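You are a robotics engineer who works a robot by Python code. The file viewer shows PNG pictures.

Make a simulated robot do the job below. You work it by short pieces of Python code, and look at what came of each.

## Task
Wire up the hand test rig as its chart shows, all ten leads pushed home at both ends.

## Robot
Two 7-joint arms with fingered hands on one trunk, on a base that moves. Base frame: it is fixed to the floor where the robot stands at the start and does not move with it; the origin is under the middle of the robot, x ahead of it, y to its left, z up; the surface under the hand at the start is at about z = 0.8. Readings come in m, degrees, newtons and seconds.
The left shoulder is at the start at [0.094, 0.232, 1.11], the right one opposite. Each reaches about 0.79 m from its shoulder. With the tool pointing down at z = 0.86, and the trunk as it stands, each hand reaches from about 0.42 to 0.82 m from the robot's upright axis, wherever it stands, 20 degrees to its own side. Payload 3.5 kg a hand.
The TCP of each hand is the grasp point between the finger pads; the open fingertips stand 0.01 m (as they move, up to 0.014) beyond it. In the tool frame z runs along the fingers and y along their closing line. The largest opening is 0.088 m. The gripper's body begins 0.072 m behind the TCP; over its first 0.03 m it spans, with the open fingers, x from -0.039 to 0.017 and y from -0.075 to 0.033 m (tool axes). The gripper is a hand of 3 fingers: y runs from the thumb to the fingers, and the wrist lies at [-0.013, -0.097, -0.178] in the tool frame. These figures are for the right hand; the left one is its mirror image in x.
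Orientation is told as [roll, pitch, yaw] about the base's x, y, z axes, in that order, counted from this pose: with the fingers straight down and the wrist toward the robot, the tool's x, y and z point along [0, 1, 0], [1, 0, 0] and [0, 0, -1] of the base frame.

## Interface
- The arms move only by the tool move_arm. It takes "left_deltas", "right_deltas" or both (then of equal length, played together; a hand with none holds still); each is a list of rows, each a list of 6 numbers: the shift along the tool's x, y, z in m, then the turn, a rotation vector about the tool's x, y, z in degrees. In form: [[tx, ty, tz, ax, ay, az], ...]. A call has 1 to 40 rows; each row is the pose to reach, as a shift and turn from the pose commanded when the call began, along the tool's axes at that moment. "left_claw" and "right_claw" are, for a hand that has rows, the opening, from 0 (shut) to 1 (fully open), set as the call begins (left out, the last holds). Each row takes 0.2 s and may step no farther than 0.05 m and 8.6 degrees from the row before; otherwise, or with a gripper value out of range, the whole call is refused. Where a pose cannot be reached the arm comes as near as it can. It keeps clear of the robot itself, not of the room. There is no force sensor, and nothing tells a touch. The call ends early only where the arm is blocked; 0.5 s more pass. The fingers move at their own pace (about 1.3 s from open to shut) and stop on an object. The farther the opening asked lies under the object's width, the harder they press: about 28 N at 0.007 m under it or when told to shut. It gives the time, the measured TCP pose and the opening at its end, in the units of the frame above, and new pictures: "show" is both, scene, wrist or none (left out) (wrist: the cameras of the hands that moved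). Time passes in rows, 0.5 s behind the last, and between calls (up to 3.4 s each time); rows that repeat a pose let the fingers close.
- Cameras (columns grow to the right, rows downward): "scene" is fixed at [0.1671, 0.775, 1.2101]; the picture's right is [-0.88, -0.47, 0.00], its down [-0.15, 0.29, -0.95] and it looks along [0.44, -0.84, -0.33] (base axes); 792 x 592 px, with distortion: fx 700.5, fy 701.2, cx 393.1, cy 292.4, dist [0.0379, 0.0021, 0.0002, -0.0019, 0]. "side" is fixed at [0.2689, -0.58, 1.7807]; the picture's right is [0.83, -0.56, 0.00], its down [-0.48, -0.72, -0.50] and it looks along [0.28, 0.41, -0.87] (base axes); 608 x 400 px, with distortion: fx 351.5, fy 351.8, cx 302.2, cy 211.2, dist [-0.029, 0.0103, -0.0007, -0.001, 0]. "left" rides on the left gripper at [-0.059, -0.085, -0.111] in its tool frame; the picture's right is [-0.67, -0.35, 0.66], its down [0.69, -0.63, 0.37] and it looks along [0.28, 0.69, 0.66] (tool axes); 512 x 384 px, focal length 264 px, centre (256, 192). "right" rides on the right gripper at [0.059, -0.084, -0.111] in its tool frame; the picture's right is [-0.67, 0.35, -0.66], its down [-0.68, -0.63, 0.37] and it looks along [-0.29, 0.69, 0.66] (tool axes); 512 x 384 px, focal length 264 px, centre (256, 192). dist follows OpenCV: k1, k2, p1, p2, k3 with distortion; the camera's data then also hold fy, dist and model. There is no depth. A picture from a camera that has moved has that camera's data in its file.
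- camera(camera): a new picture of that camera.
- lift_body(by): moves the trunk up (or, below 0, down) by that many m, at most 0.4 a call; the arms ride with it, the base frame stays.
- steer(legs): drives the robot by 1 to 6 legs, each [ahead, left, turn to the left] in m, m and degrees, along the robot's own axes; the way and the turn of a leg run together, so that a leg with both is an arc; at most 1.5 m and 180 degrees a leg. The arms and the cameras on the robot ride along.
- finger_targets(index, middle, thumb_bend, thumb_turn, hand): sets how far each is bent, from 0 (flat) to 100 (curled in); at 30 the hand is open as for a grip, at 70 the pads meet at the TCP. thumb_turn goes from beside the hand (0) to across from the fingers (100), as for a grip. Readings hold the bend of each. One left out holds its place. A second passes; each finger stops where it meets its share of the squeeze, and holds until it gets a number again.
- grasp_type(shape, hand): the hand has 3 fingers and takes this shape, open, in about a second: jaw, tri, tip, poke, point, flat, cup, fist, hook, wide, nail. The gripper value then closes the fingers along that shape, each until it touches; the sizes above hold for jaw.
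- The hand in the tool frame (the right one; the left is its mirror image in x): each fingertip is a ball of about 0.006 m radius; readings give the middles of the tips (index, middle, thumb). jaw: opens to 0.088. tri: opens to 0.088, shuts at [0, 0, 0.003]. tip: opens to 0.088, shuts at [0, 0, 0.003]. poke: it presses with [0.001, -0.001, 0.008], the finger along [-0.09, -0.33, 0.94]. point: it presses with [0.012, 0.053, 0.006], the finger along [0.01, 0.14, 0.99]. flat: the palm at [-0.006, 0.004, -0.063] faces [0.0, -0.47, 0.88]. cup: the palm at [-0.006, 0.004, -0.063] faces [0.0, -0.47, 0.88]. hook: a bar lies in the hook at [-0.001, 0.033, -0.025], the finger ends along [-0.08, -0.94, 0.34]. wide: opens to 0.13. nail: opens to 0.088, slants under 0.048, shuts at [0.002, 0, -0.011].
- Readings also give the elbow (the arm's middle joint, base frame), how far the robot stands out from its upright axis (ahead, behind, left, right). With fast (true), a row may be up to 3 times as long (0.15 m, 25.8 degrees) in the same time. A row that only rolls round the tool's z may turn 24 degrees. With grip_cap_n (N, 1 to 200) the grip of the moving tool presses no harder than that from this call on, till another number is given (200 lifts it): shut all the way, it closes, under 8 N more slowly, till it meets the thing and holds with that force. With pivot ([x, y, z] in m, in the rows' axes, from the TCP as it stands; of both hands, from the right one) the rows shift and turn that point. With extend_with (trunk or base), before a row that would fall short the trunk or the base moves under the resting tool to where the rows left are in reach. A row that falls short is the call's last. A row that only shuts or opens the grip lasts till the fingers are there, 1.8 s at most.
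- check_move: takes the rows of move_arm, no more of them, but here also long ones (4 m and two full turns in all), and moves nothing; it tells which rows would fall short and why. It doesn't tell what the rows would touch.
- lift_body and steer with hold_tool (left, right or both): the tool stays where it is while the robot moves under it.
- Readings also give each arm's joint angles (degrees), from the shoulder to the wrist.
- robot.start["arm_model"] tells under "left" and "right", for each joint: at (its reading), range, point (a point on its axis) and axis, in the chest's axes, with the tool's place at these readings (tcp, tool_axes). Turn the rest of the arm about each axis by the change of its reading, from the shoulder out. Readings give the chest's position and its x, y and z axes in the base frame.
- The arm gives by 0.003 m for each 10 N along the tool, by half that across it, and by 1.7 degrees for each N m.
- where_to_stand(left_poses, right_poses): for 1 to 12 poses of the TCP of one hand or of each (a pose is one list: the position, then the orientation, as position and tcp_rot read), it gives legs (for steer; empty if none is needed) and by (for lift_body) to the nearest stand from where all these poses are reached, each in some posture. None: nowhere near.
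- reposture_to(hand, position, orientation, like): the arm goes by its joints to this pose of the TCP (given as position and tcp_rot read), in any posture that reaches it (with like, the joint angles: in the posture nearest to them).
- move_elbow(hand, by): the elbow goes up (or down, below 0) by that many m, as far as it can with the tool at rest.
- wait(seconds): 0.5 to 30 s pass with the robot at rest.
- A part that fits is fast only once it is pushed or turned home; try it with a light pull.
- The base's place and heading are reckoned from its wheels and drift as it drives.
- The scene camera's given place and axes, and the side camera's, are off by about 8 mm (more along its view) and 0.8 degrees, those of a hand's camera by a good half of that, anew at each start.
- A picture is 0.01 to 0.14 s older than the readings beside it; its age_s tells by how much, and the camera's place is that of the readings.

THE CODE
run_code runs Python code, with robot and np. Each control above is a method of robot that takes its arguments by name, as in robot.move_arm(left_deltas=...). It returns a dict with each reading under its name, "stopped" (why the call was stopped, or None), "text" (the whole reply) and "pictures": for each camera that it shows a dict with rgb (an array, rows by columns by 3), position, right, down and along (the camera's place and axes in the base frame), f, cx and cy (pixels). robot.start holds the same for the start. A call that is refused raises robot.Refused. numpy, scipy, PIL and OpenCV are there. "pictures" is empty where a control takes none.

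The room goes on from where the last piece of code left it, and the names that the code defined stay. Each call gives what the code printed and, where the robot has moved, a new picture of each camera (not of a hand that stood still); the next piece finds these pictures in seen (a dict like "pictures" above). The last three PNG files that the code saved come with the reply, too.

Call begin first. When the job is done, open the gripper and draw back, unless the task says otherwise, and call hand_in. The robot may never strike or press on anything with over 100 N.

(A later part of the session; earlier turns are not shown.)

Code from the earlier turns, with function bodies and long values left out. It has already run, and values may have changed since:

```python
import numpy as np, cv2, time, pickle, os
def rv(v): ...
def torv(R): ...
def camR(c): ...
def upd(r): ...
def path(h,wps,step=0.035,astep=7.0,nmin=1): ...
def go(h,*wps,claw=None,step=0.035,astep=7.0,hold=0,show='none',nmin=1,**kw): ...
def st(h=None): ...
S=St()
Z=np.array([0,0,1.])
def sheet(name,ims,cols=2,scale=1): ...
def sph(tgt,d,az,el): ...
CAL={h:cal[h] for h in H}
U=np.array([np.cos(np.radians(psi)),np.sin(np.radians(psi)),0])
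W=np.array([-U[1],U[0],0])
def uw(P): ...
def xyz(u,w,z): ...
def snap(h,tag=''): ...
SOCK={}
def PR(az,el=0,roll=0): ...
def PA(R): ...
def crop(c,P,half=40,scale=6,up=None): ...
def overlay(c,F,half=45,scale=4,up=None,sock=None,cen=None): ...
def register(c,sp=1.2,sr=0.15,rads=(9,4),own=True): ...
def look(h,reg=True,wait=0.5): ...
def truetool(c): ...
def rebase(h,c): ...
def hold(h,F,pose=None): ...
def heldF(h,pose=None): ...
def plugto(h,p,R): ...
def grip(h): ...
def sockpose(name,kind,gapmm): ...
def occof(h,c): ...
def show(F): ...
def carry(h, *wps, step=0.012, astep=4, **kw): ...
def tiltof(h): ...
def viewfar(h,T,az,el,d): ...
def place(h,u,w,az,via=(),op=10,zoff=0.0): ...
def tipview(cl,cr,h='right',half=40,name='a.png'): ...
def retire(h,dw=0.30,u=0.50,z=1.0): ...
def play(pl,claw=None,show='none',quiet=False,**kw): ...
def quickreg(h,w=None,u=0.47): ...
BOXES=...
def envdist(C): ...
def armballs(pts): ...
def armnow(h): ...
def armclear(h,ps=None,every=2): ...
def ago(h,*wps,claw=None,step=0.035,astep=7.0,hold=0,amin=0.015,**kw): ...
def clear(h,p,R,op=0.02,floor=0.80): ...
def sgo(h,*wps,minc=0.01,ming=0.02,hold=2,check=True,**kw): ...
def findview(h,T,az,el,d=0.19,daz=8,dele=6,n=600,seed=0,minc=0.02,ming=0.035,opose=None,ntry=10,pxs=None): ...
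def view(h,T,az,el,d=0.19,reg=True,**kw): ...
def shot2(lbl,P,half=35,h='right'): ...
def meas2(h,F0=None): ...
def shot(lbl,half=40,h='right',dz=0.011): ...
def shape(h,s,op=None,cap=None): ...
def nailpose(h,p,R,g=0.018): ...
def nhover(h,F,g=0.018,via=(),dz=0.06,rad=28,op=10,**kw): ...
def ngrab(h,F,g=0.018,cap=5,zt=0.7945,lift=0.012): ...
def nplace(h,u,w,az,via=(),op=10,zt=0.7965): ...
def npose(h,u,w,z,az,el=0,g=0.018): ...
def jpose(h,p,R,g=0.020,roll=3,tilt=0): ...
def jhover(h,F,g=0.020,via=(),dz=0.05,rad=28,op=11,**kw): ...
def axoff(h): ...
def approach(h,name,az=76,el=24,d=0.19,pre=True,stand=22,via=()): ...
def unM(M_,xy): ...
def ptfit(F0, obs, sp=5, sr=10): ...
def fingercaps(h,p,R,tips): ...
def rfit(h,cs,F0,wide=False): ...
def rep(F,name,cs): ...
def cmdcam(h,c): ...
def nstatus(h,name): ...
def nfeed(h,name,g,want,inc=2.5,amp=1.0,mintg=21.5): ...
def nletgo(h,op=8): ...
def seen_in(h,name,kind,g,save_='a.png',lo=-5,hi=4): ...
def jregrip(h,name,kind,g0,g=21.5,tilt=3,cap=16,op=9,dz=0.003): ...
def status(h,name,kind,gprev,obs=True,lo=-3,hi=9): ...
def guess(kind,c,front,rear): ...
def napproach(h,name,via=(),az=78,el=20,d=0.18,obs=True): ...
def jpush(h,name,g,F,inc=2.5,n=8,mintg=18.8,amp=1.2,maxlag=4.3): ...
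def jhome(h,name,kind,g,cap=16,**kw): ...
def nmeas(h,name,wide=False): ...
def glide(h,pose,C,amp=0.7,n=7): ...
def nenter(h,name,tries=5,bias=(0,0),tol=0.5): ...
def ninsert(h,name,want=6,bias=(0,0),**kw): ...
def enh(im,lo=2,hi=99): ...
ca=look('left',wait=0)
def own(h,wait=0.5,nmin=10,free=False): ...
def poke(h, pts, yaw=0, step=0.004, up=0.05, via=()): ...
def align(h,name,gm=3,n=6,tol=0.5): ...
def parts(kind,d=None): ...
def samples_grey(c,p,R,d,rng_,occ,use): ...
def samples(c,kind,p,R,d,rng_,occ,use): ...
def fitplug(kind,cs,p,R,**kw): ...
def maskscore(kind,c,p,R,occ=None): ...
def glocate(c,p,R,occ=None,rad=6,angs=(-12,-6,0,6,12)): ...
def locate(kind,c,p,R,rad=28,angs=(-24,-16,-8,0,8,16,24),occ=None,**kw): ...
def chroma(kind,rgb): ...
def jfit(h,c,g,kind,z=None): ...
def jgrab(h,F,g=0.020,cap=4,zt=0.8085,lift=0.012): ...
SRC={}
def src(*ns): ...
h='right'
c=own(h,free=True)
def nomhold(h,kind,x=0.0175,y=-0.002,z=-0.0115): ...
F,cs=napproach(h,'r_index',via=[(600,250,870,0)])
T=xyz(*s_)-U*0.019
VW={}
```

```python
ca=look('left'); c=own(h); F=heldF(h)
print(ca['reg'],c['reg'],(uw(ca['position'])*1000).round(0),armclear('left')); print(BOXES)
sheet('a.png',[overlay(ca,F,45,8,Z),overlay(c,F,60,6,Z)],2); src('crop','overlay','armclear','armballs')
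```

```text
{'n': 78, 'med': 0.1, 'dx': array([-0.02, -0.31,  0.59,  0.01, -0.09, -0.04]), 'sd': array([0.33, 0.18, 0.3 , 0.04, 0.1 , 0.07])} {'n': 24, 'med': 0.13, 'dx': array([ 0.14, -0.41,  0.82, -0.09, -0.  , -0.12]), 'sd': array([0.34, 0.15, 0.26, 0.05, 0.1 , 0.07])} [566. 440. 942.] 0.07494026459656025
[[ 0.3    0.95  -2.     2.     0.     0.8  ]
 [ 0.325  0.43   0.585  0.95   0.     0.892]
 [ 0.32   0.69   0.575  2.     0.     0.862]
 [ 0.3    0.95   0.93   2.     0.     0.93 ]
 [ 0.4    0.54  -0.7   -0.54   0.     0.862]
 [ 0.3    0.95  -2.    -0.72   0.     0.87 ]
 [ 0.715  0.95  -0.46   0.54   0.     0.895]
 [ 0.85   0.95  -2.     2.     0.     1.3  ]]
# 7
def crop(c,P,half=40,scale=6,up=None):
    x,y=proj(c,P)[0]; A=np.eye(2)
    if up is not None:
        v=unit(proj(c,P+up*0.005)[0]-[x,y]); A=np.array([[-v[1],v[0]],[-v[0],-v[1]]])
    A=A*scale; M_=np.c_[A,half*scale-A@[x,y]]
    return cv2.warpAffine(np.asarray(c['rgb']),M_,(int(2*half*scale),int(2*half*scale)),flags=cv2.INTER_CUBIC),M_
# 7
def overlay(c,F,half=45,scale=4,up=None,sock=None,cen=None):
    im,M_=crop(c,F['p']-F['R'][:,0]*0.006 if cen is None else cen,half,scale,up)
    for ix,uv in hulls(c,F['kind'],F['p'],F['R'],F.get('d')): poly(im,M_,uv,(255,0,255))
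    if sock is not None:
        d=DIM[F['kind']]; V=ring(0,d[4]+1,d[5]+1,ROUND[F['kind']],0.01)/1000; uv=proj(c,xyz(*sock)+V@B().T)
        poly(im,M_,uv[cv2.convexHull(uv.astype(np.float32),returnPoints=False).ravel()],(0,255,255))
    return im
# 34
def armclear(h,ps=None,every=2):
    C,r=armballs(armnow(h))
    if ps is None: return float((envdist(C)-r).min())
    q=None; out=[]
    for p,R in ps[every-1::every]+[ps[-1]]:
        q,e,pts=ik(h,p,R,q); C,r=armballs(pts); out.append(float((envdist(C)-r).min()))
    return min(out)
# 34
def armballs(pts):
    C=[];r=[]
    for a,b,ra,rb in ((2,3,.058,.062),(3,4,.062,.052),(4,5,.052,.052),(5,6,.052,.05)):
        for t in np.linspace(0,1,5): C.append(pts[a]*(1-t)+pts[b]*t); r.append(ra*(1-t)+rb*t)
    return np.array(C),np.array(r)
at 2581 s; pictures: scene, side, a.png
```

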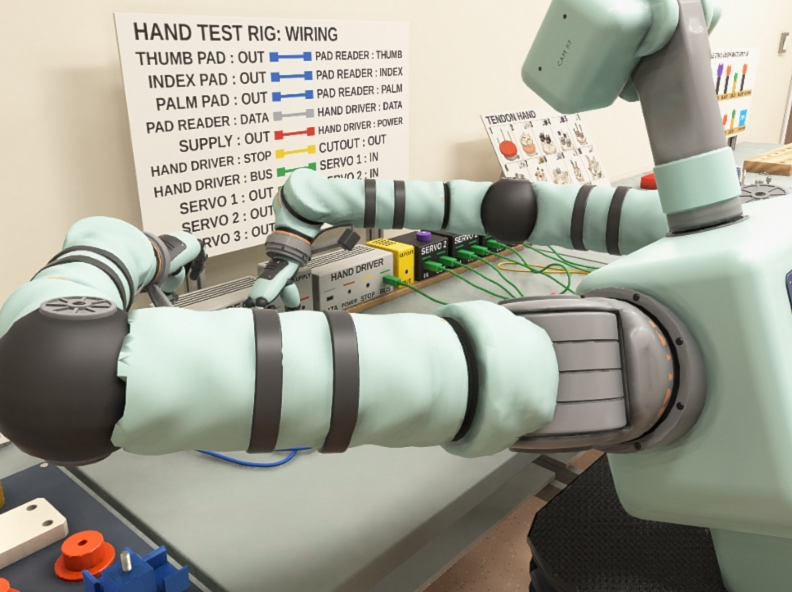

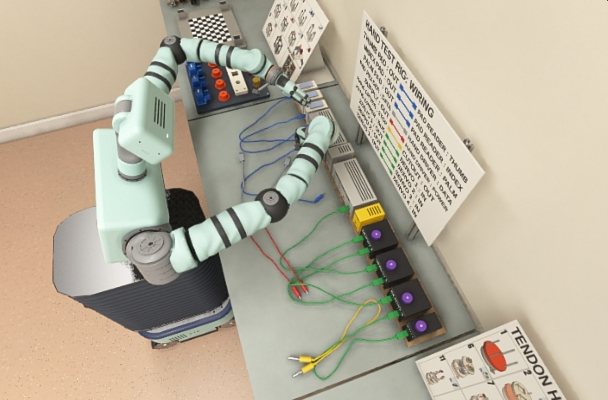

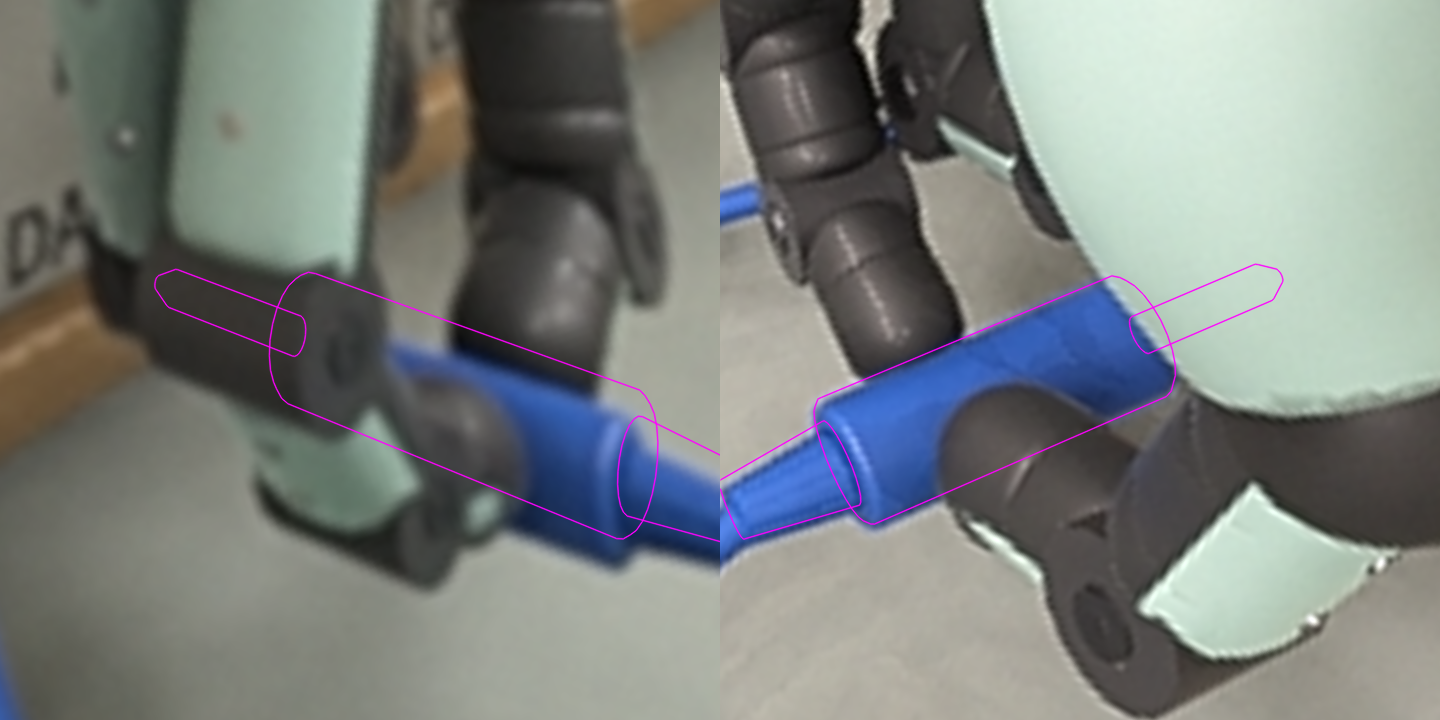

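```python
F=rfit(h,[c,ca],heldF(h),True); print(show(F),F['inl']); hold(h,F); print((S.held[h]['p']*1000).round(1),tiltof(h))
carry(h,(630,258,850,15),(615,265,860,25))
ca=look('left'); c=own(h); F=rfit(h,[c,ca],heldF(h)); print(show(F),F['inl'],ca['reg']['n'],c['reg']['n']); hold(h,F); print((S.held[h]['p']*1000).round(1),tiltof(h),axoff(h))
sheet('a.png',[overlay(ca,F,45,8,Z),overlay(c,F,60,6,Z)],2)
```

```text
front [664.9 255.9 837.8] ang [ 3.2 -1.5  0.3] n 148 med 0.14 q  114.67907154853302
[-16.   -1.4 -10.4] -7.649408393085732
front [614.7 265.1 859.3] ang [26.2 -0.   0.3] n 183 med 0.12 q  144.72445625508124 145 15
[-16.6  -0.6  -9.5] -7.709848820211444 -7.268116695454068
at 2586 s; pictures: scene, right, side, a.png
```

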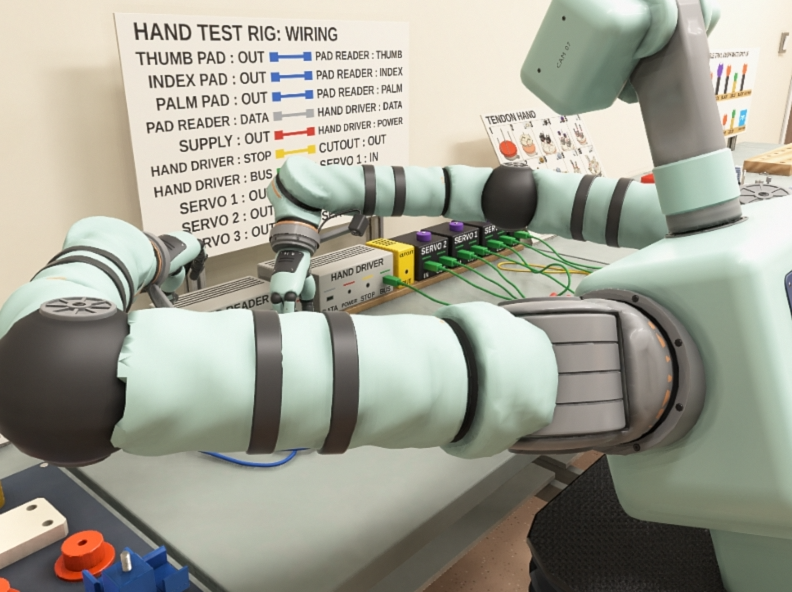

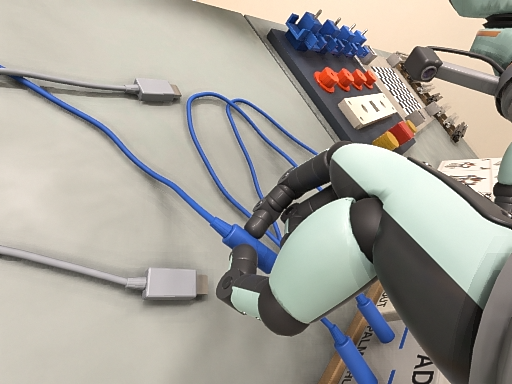

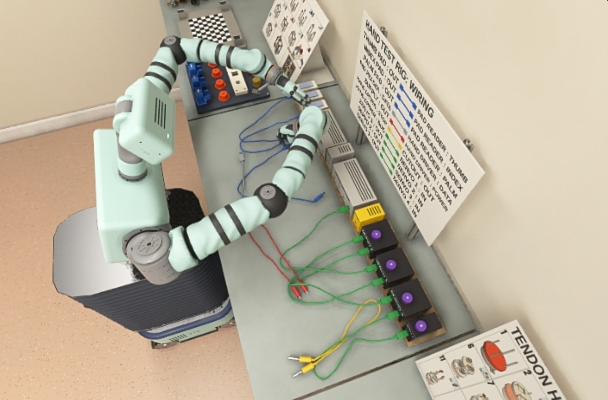

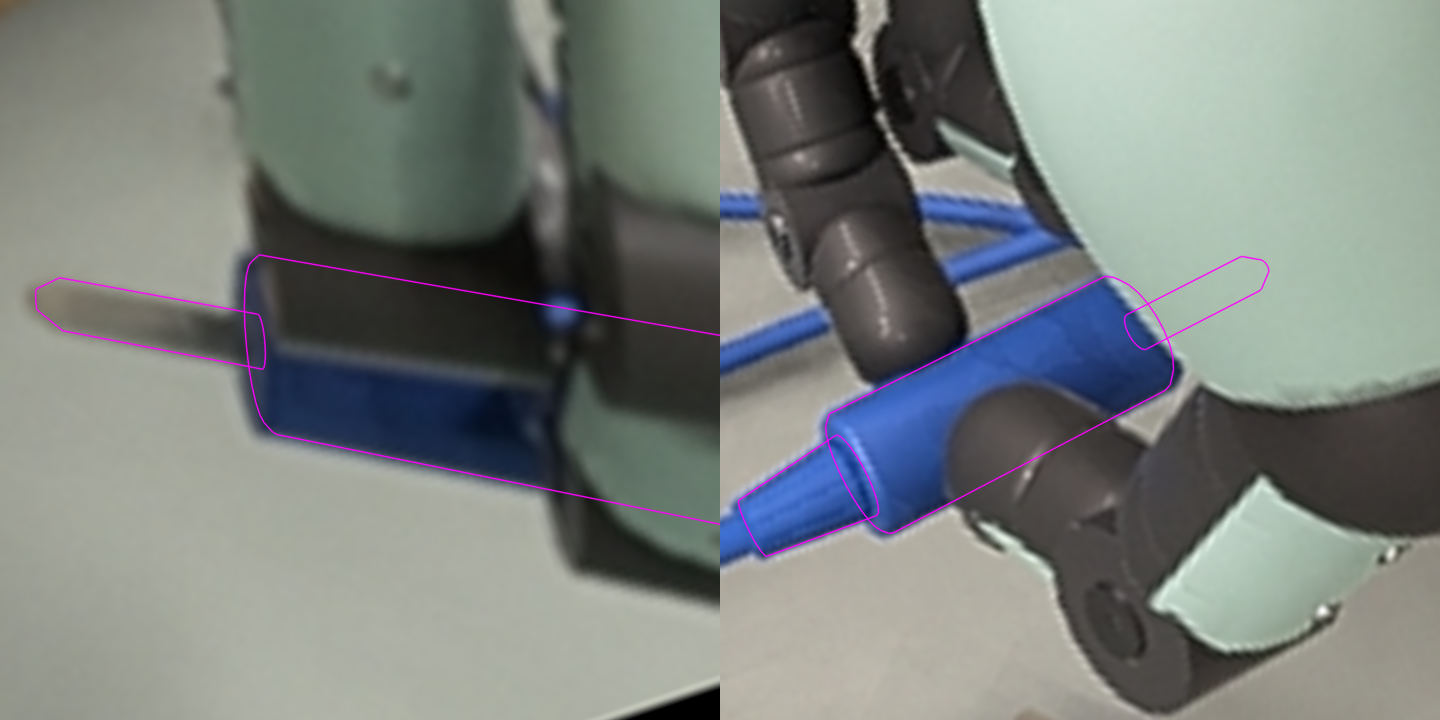

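```python
carry(h,(640,257,848,10),(671,253,840,0))
try:
    wps=findview('left',T,75,25,0.2,daz=4,dele=4,n=2000,opose=plugto(h,*sockpose('r_index','blue',8)),ming=0.025); p,R=wps[-1]; print((uw(p+R@CAL['left'][0])*1000).round(0),armclear('left',path('left',wps),1))
    ago('left',*wps,hold=1)
except RuntimeError as e: print(e)
F,cs=nmeas(h,'r_index'); print((uw(cs[1]['position'])*1000).round(0),armclear('left'))
sheet('a.png',[overlay(cs[1],F,45,8,Z,SOCK['r_index']),overlay(cs[0],F,60,6,Z)],2)
```

```text
[634. 438. 941.] 0.05396821828165378
 reg [33, 81] n 98 inl 82 tip [-30.26   0.73   1.89] ang [-0.1  3.   0.6] voff [0.  0.1]
[636. 437. 942.] 0.03453601446974314
at 2593 s; pictures: scene, right, left, side, a.png
```

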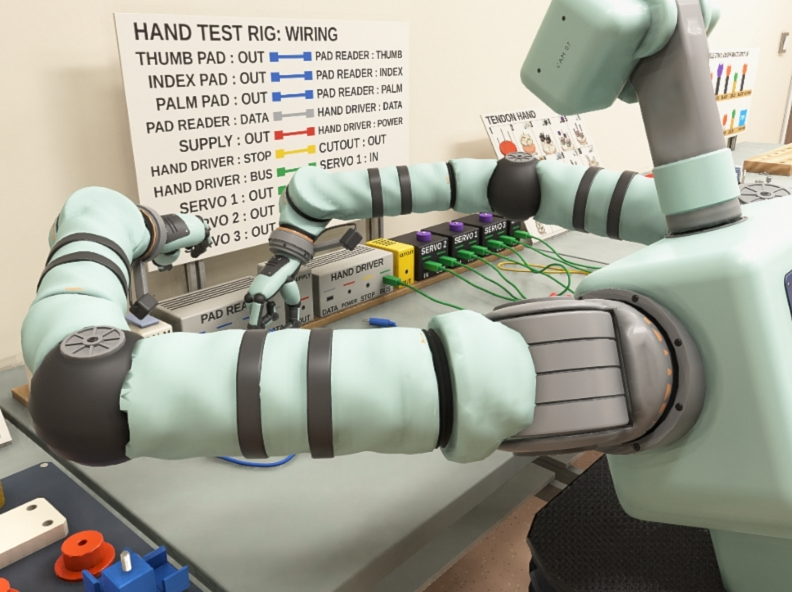

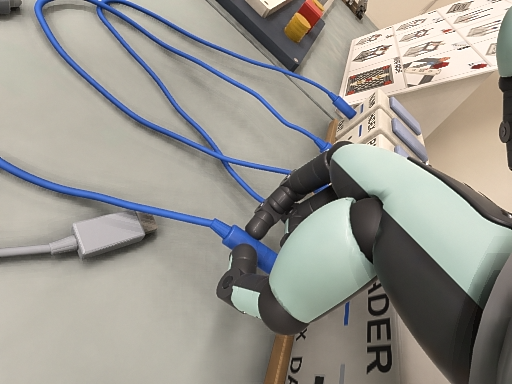

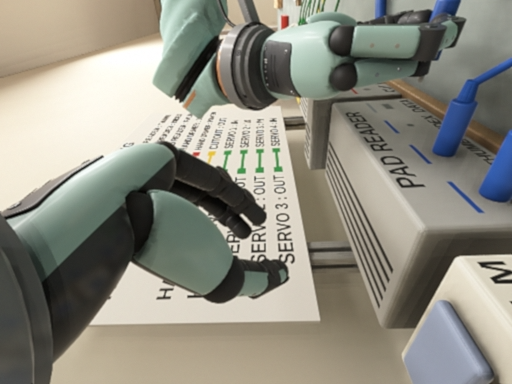

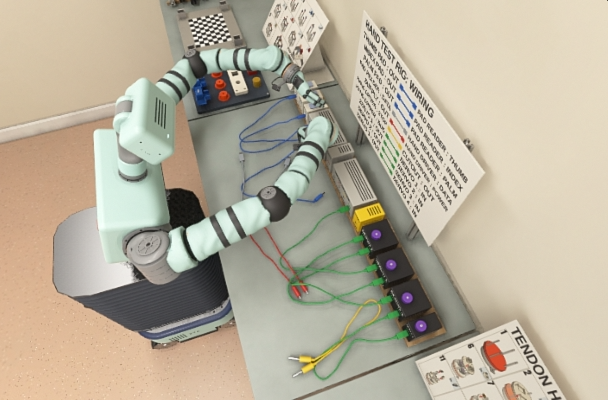

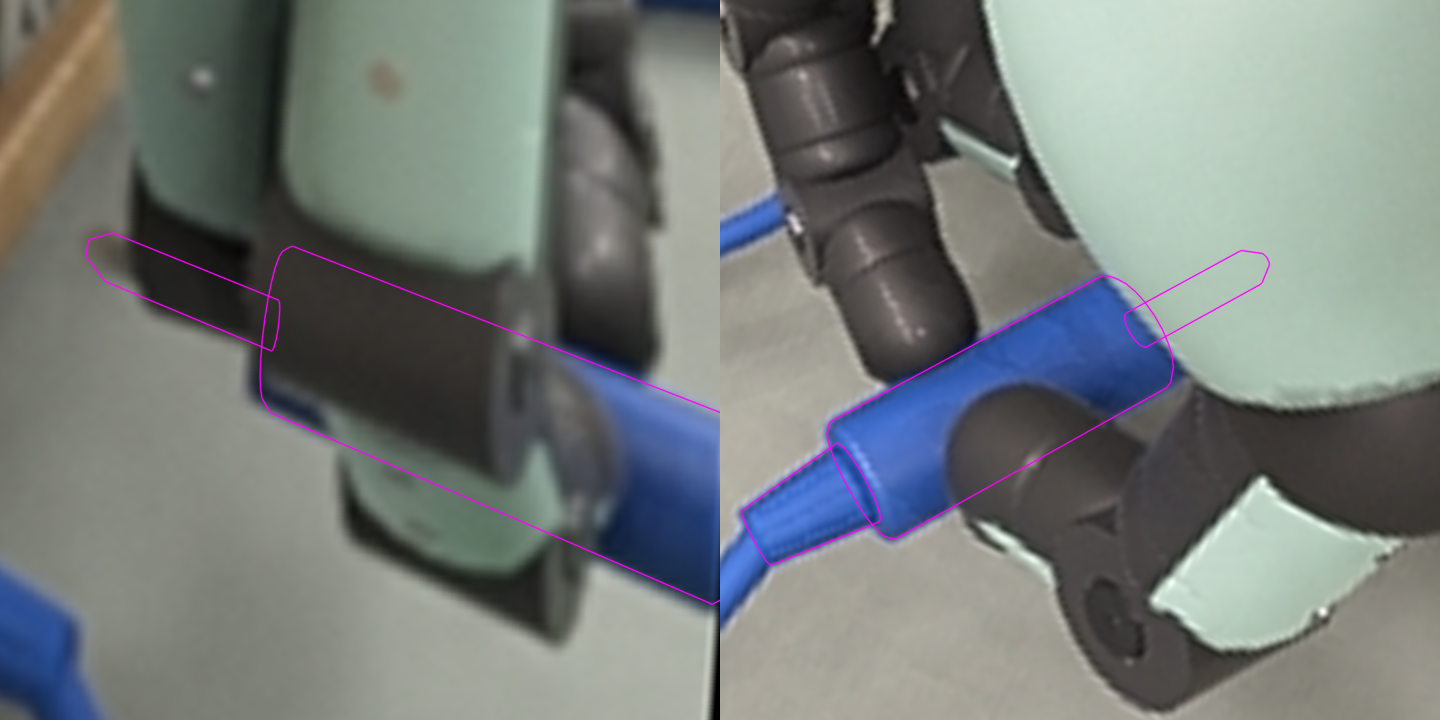

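```python
name='r_index'; L=14
for gm in (L+16,L+8,L+4,L+3):
    go(h,plugto(h,*sockpose(name,'blue',gm)),step=0.005,astep=2,hold=1); F,cs=nmeas(h,name)
print((S.held[h]['p']*1000).round(1),tiltof(h))
sheet('a.png',[overlay(cs[1],F,40,9,Z,SOCK[name]),enh(crop(cs[1],xyz(*SOCK[name])-U*0.008,24,15,Z)[0]),overlay(cs[0],F,60,6,Z)],3)
```

```text
reg [29, 55] n 145 inl 121 tip [-15.48   0.01  -0.05] ang [1.1 2.3 0. ] voff [0.1 0.1]
 reg [11, 37] n 162 inl 106 tip [-9.68  0.06  1.96] ang [-1.   3.1  0.5] voff [0.3 0.4]
!! right err mm [-6.2 -0.8 -0.6] deg [-0.9 -3.4 -0.5]
 reg [0, 36] n 112 inl 72 tip [-4.1  -1.1   0.12] ang [-1.   0.3  0.7] voff [0.1 0.1]
!! right err mm [-8.3 -0.8 -0.3] deg [-1.1 -3.8 -1.1]
 reg [0, 38] n 104 inl 68 tip [-3.03  0.01 -0.32] ang [ 0.3 -0.7  0.7] voff [0.1 0.1]
[-15.7  -1.7 -12.2] -15.660570336319827
at 2599 s; pictures: scene, right, side
```

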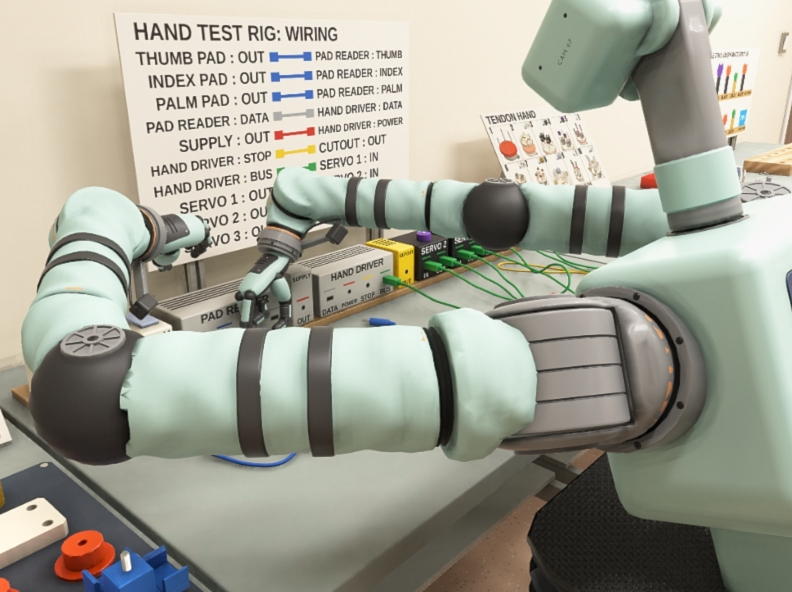

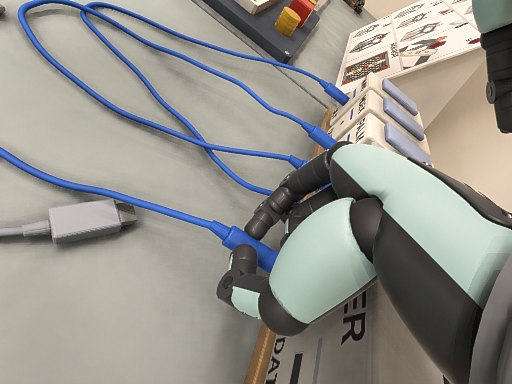

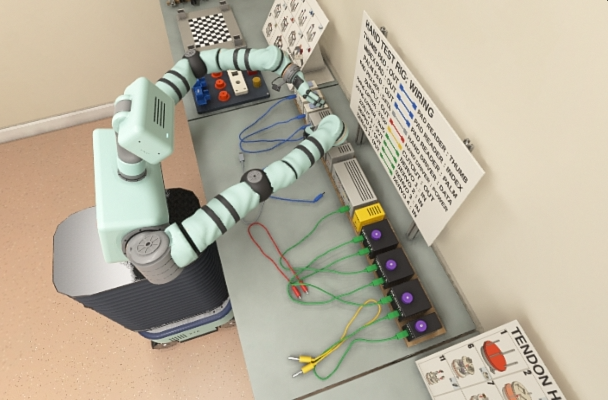

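```python
tp,tR=S.cmd[h]; go(h,(tp-U*0.015,tR),(tp-U*0.035+Z*0.003,rv(-W*8)@tR),step=0.008,hold=2)
print(tiltof(h)); c=own(h,free=True); ca=look('left'); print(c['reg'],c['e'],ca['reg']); st(h)
sheet('a.png',[cs[1]['rgb'],cs[0]['rgb'],ca['rgb'],c['rgb']],2,1.4); src('tiltof','play')
```

```text
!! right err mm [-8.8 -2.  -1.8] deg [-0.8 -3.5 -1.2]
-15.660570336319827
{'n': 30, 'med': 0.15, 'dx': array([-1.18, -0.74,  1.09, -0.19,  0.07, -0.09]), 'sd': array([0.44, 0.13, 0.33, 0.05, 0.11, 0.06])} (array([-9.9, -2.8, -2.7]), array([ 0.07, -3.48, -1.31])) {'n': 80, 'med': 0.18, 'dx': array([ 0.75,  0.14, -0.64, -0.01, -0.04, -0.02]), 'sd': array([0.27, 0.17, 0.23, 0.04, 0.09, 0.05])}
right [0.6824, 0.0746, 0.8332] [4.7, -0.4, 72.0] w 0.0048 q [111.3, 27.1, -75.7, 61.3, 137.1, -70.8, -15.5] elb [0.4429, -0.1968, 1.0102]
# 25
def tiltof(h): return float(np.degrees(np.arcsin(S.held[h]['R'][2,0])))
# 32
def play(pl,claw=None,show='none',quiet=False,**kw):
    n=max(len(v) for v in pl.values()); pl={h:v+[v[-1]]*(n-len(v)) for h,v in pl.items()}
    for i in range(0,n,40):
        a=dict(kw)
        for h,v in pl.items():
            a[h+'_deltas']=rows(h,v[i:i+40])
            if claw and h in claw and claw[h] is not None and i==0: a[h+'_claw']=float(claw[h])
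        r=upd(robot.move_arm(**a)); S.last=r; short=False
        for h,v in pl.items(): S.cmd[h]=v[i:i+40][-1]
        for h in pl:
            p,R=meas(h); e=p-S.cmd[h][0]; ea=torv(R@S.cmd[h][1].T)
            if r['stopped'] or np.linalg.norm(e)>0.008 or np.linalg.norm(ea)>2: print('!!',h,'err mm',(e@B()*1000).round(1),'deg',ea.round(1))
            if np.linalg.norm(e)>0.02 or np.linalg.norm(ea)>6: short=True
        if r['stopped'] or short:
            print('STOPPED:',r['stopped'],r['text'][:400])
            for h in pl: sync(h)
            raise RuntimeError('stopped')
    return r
at 2602 s; pictures: scene, right, side, a.png
```

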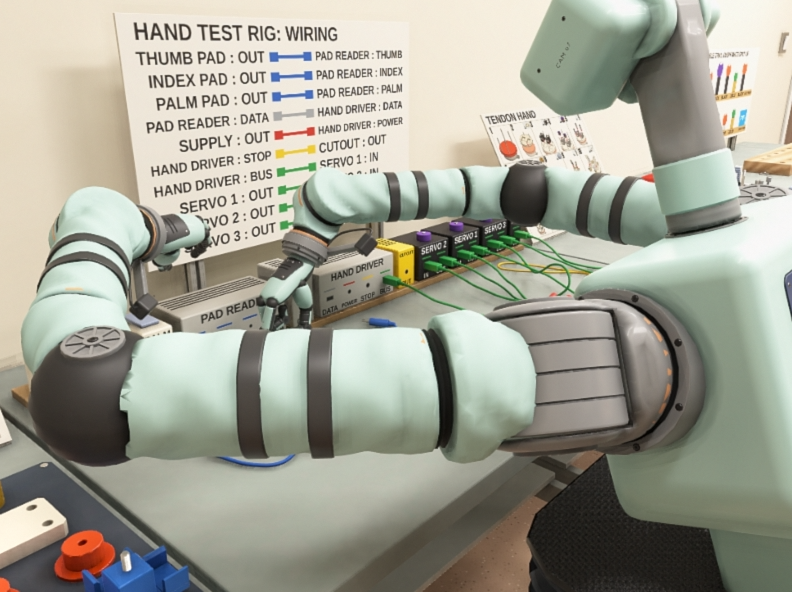

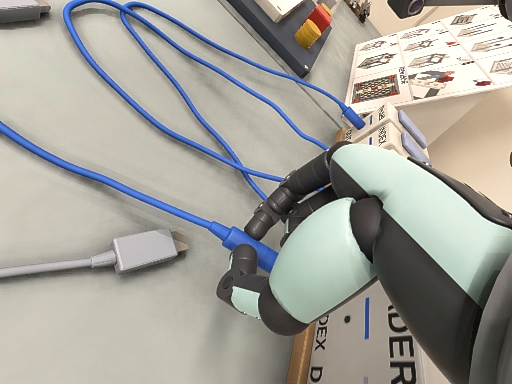

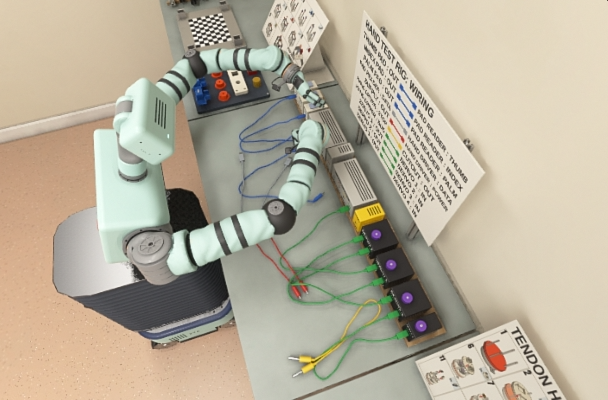

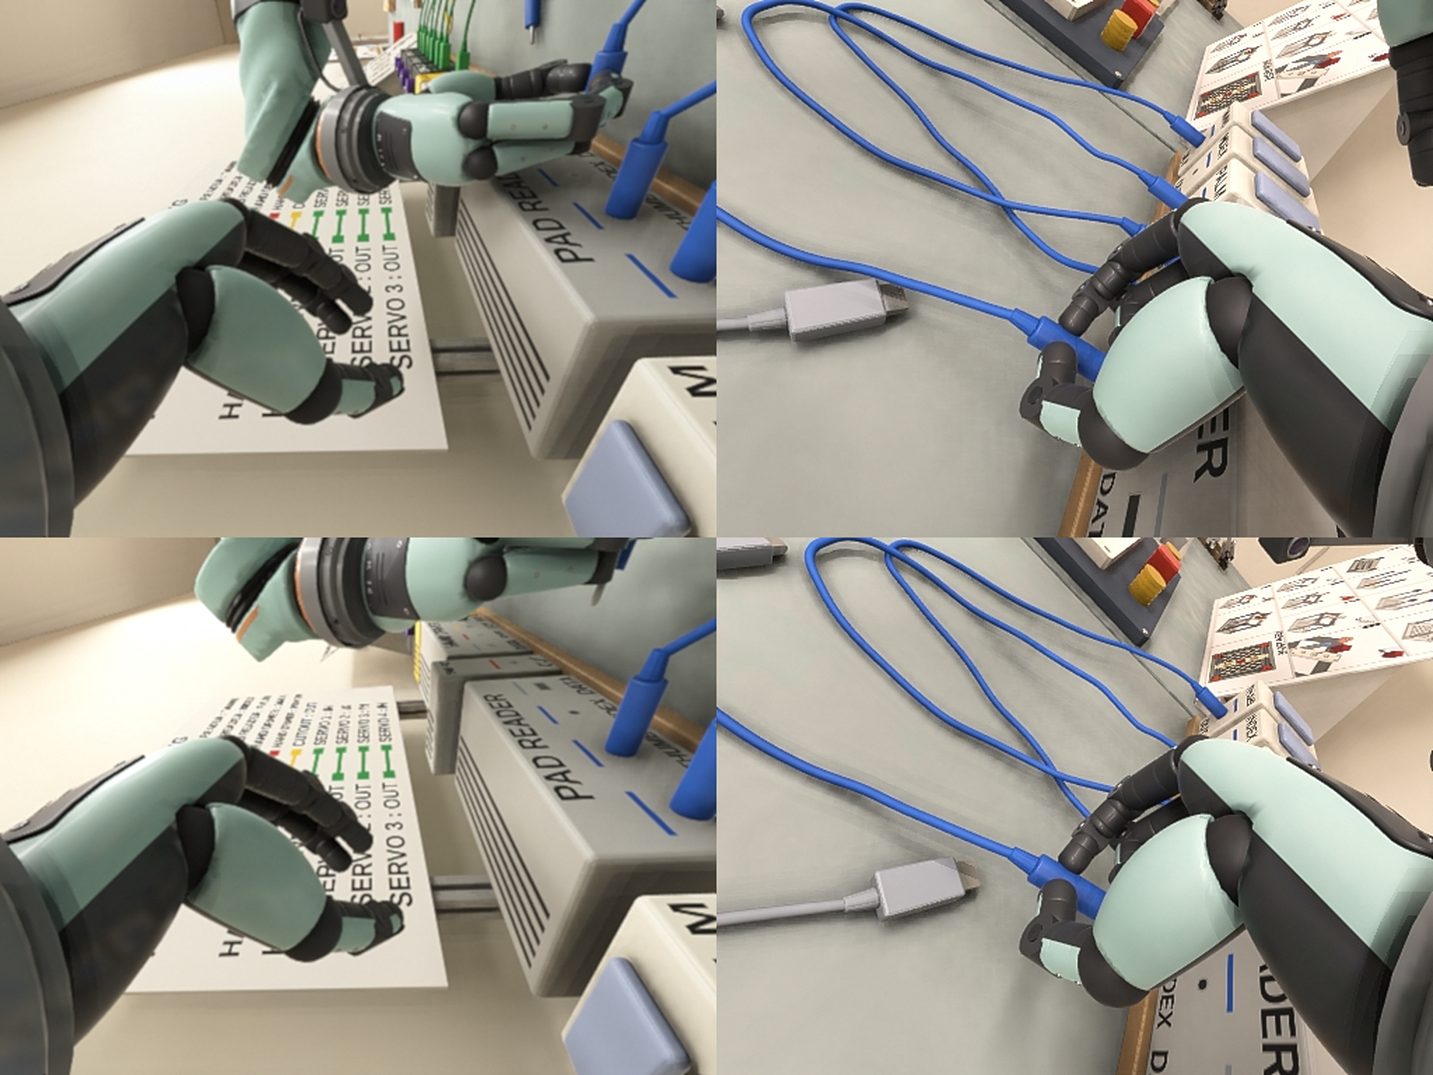

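```python
code='''
def own(h,wait=0.5,nmin=10,free=False):
    if wait: upd(robot.wait(seconds=wait))
    cr=snap(h); c0=cmdcam(h,cr); c=register(c0,sp=0.8,sr=0.15)
    def good(c):
        if c['reg']['n']<nmin: return False
        ea=np.linalg.norm(torv(camR(c)@camR(cr).T)); ep=np.linalg.norm(truetool(c)[0]-truetool(cr)[0])
        return ea<1.0 and ep<0.008
    if not good(c) and free: c=register(cr)
    if good(c): c['e']=rebase(h,c)
    else:
        n=c['reg']['n']
        if free: p,R=truetool(cr); S.cmd[h]=(0.3*S.cmd[h][0]+0.7*p,R); c0=cmdcam(h,cr)
        c=dict(c0); c['reg']=dict(n=0,n0=n); c['e']=None
    c['use']=(0,2); S.pics[-1]=c; return c
def nomhold(h,kind,x=0.0175,y=-0.002,z=-0.0115):
    sx=1 if h=='left' else -1
    S.held[h]=dict(kind=kind,p=np.array([sx*x,y,z]),R=np.array([[sx,0,0],[0,-sx,0],[0,0,-1.]]).T)
'''
open('lib54.py','w').write(code); exec(code)
nomhold(h,'blue',0.0166,-0.0006,-0.0105)
retire('left',0.27)
Bp=nplace(h,650,185,0,via=[npose(h,640,220,860,0)])
c=own(h,free=True); B1=locate('blue',c,Bp['p'],Bp['R'],20); print(show(B1))
sheet('a.png',[overlay(c,B1,60,4),cv2.resize(c['rgb'],(640,480))],2); st(h)
```

```text
front [649.3 193.5 805.7] ang [ 0. -0.  0.] n 0 med 9.00 q -1.9
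right [0.6626, 0.0108, 0.8564] [-0.1, -0.5, 74.1] w 0.0224 q [110.8, 40.8, -73.6, 76.1, 135.3, -71.4, -15.9] elb [0.4182, -0.2641, 1.0233]
at 2617 s; pictures: scene, right, left, side, a.png
```

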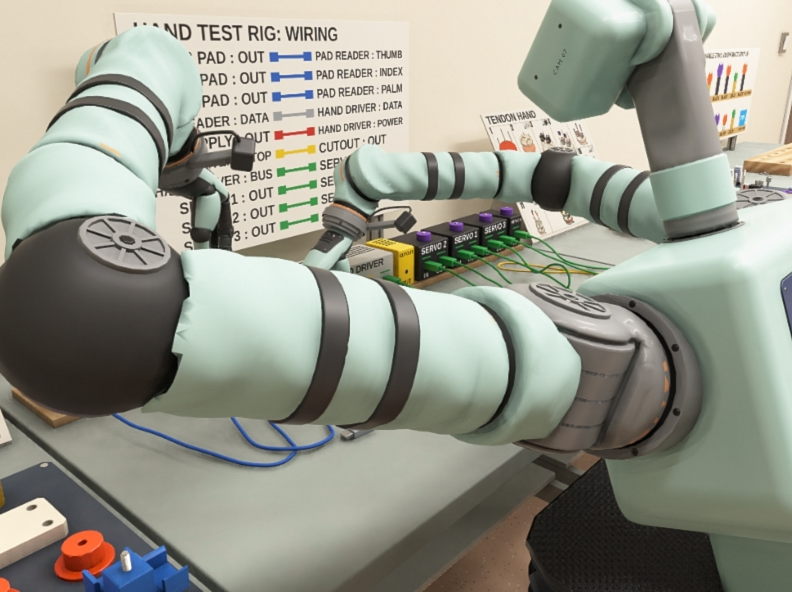

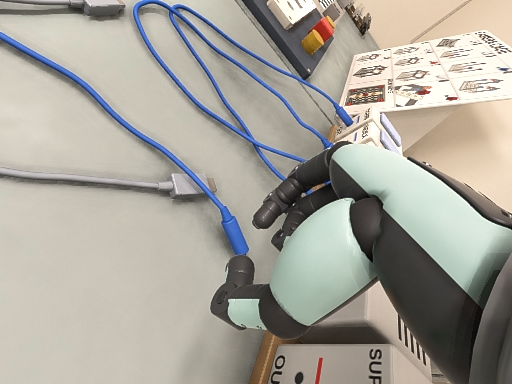

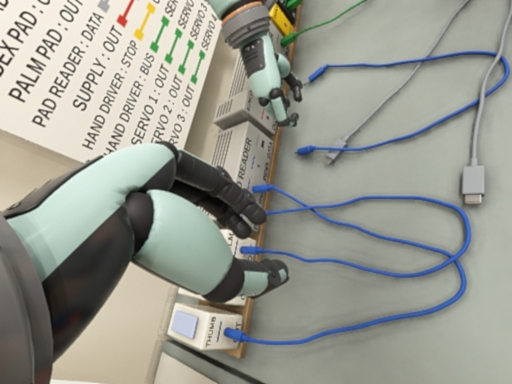

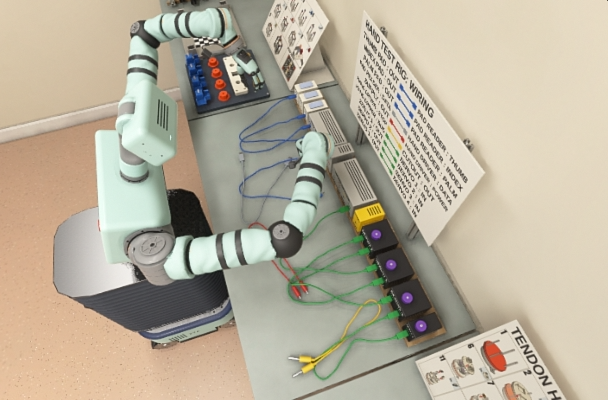

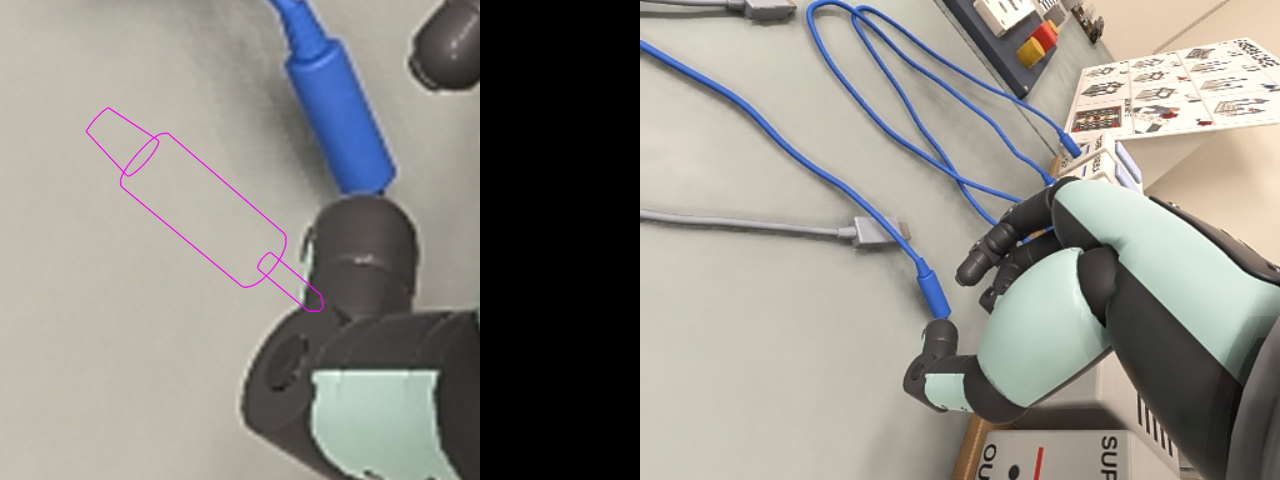

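```python
B1=guess('blue',c,(242,251),(230,222)); B1=locate('blue',c,B1['p'],B1['R'],10); print(show(B1))
c,B1=nhover(h,B1,g=0.02,rad=10)
sheet('a.png',[overlay(c,B1,60,4),cv2.resize(c['rgb'],(640,480))],2); st(h)
```

```text
front [661.4 220.5 805.7] ang [-30.2  -0.    0. ] n 101 med 0.15 q 1.16
nhover front [662.5 220.6 805.7] ang [-20.1  -0.1   0. ] n 130 med 0.32 q 1.05 reg 87
right [0.6893, 0.0491, 0.8556] [-0.2, -0.1, 43.9] w 0.0224 q [122.1, 37.5, -88.9, 80.9, 113.8, -52.6, 24.2] elb [0.4228, -0.2312, 1.0672]
at 2621 s; pictures: scene, right, side, a.png
```

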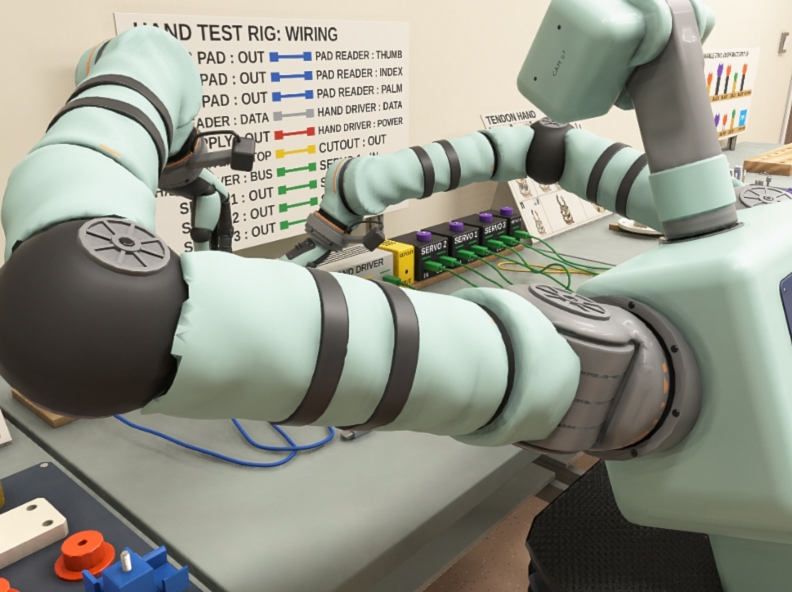

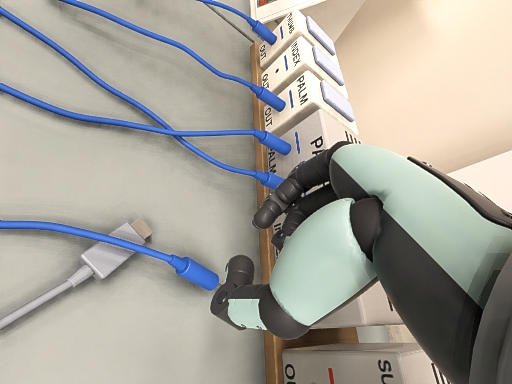

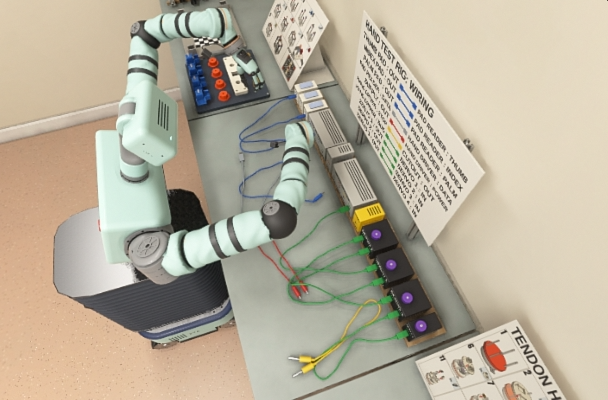

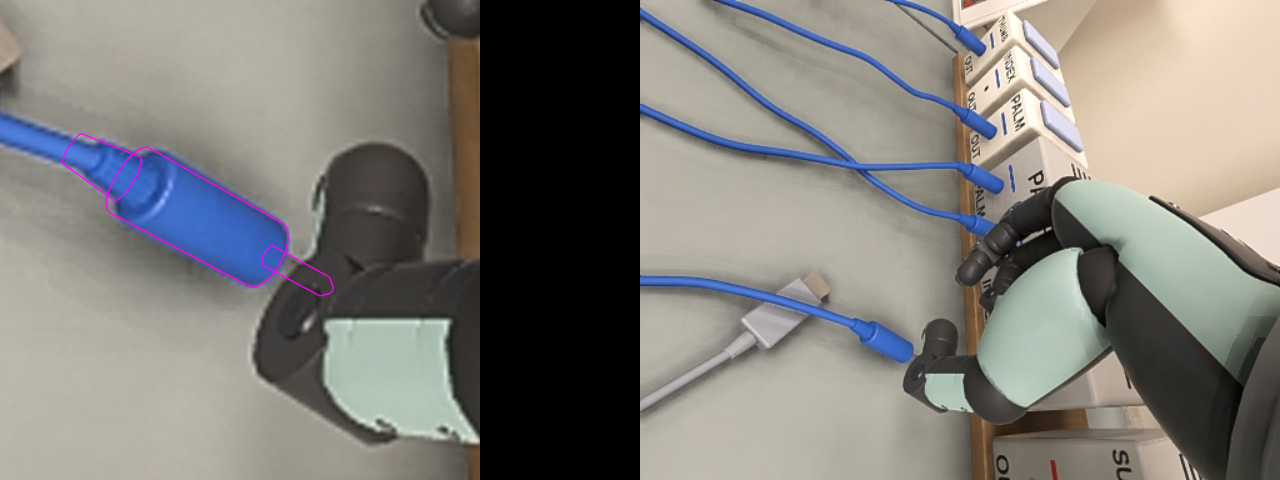

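```python
rs=[p for p in S.pics[-6:] if p['cam']=='right']; print([(p['t'],p.get('reg',{}).get('n')) for p in rs])
c0=rs[-2]; best=None
for e in (-6,-12,-18,-24):
    for a in (-20,-25,-30):
        Rn=PR(a,e); F=fitplug('blue',[c0,c],xyz(0.661,0.221,0.806),Rn,sp=(3,3,2),sr=(6,6,6),rngs=(5,4,3,2.5),occ=occof(h,c))
        if best is None or F['inl']>best['inl']: best=F
print(show(best),best['inl']); sheet('a.png',[overlay(c,best,50,6),overlay(c0,best,50,6)],2)
```

```text
[(2601.7, 30), (2611.2, 24), (2617.5, 12), (2621.3, 87)]
front [660.2 221.  806.3] ang [-13.1 -18.5   6.2] n 189 med 0.07 q  167.74911760725394
at 2621 s; pictures: a.png
```

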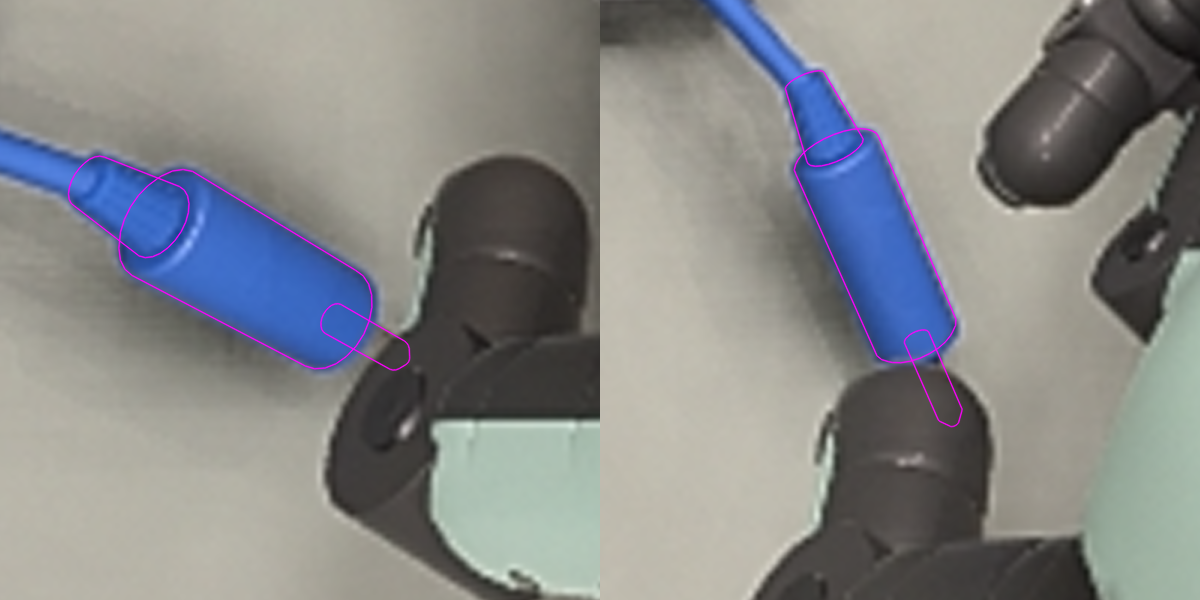

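```python
code='''
def ngrab3(h,F,g=0.020,cap=6,tilt=6,lift=0.015,dz=-0.0005):
    a=PA(F['R']); C=F['p']-F['R'][:,0]*g+Z*dz; Re=PR(a[0],a[1]+tilt); gp,gR=nailpose(h,C+Re[:,0]*g,Re,g)
    sgo(h,(gp+Z*0.03,gR),step=0.012,astep=4,minc=-0.005,hold=1); own(h,free=True); go(h,(gp+Z*0.02,gR),step=0.005); go(h,(gp,gR),step=0.004,hold=1)
    go(h,(None,None),claw=0,hold=8,grip_cap_n=cap); hold(h,F); go(h,(gp+Z*lift,gR),step=0.004,hold=1)
    c=own(h); F0=heldF(h); Fb=fitplug(F['kind'],[c],F0['p'],F0['R'],sp=(2,2,0.7),sr=(4,4,4),use=(0,2),occ=occof(h,c)); hold(h,Fb); print('nheld',show(Fb),(S.held[h]['p']*1000).round(1),grip(h),tiltof(h)); return c,Fb
'''
open('lib55.py','w').write(code); exec(code)
c,Fb=ngrab3(h,best,tilt=7)
sheet('a.png',[overlay(c,Fb,60,4),cv2.resize(c['rgb'],(640,480))],2); st(h)
```

```text
nheld front [660.  222.  821.3] ang [-11.2 -18.6   6.8] n 74 med 0.10 q  [-17.9  -0.7  -9. ] (0.0071, [[2.7, 8.3, -10.0], [-7.5, -2.5, -49.1], [1.7, -12.1, -12.4]], [74.0, 100.0, 50.0, 100.0]) 7.114874266853058
right [0.6809, 0.0476, 0.816] [11.4, -0.2, 61.1] w 0.0071 q [113.5, 32.2, -85.4, 64.4, 144.0, -62.6, -11.5] elb [0.434, -0.2183, 1.022]
at 2632 s; pictures: scene, right, side, a.png
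```

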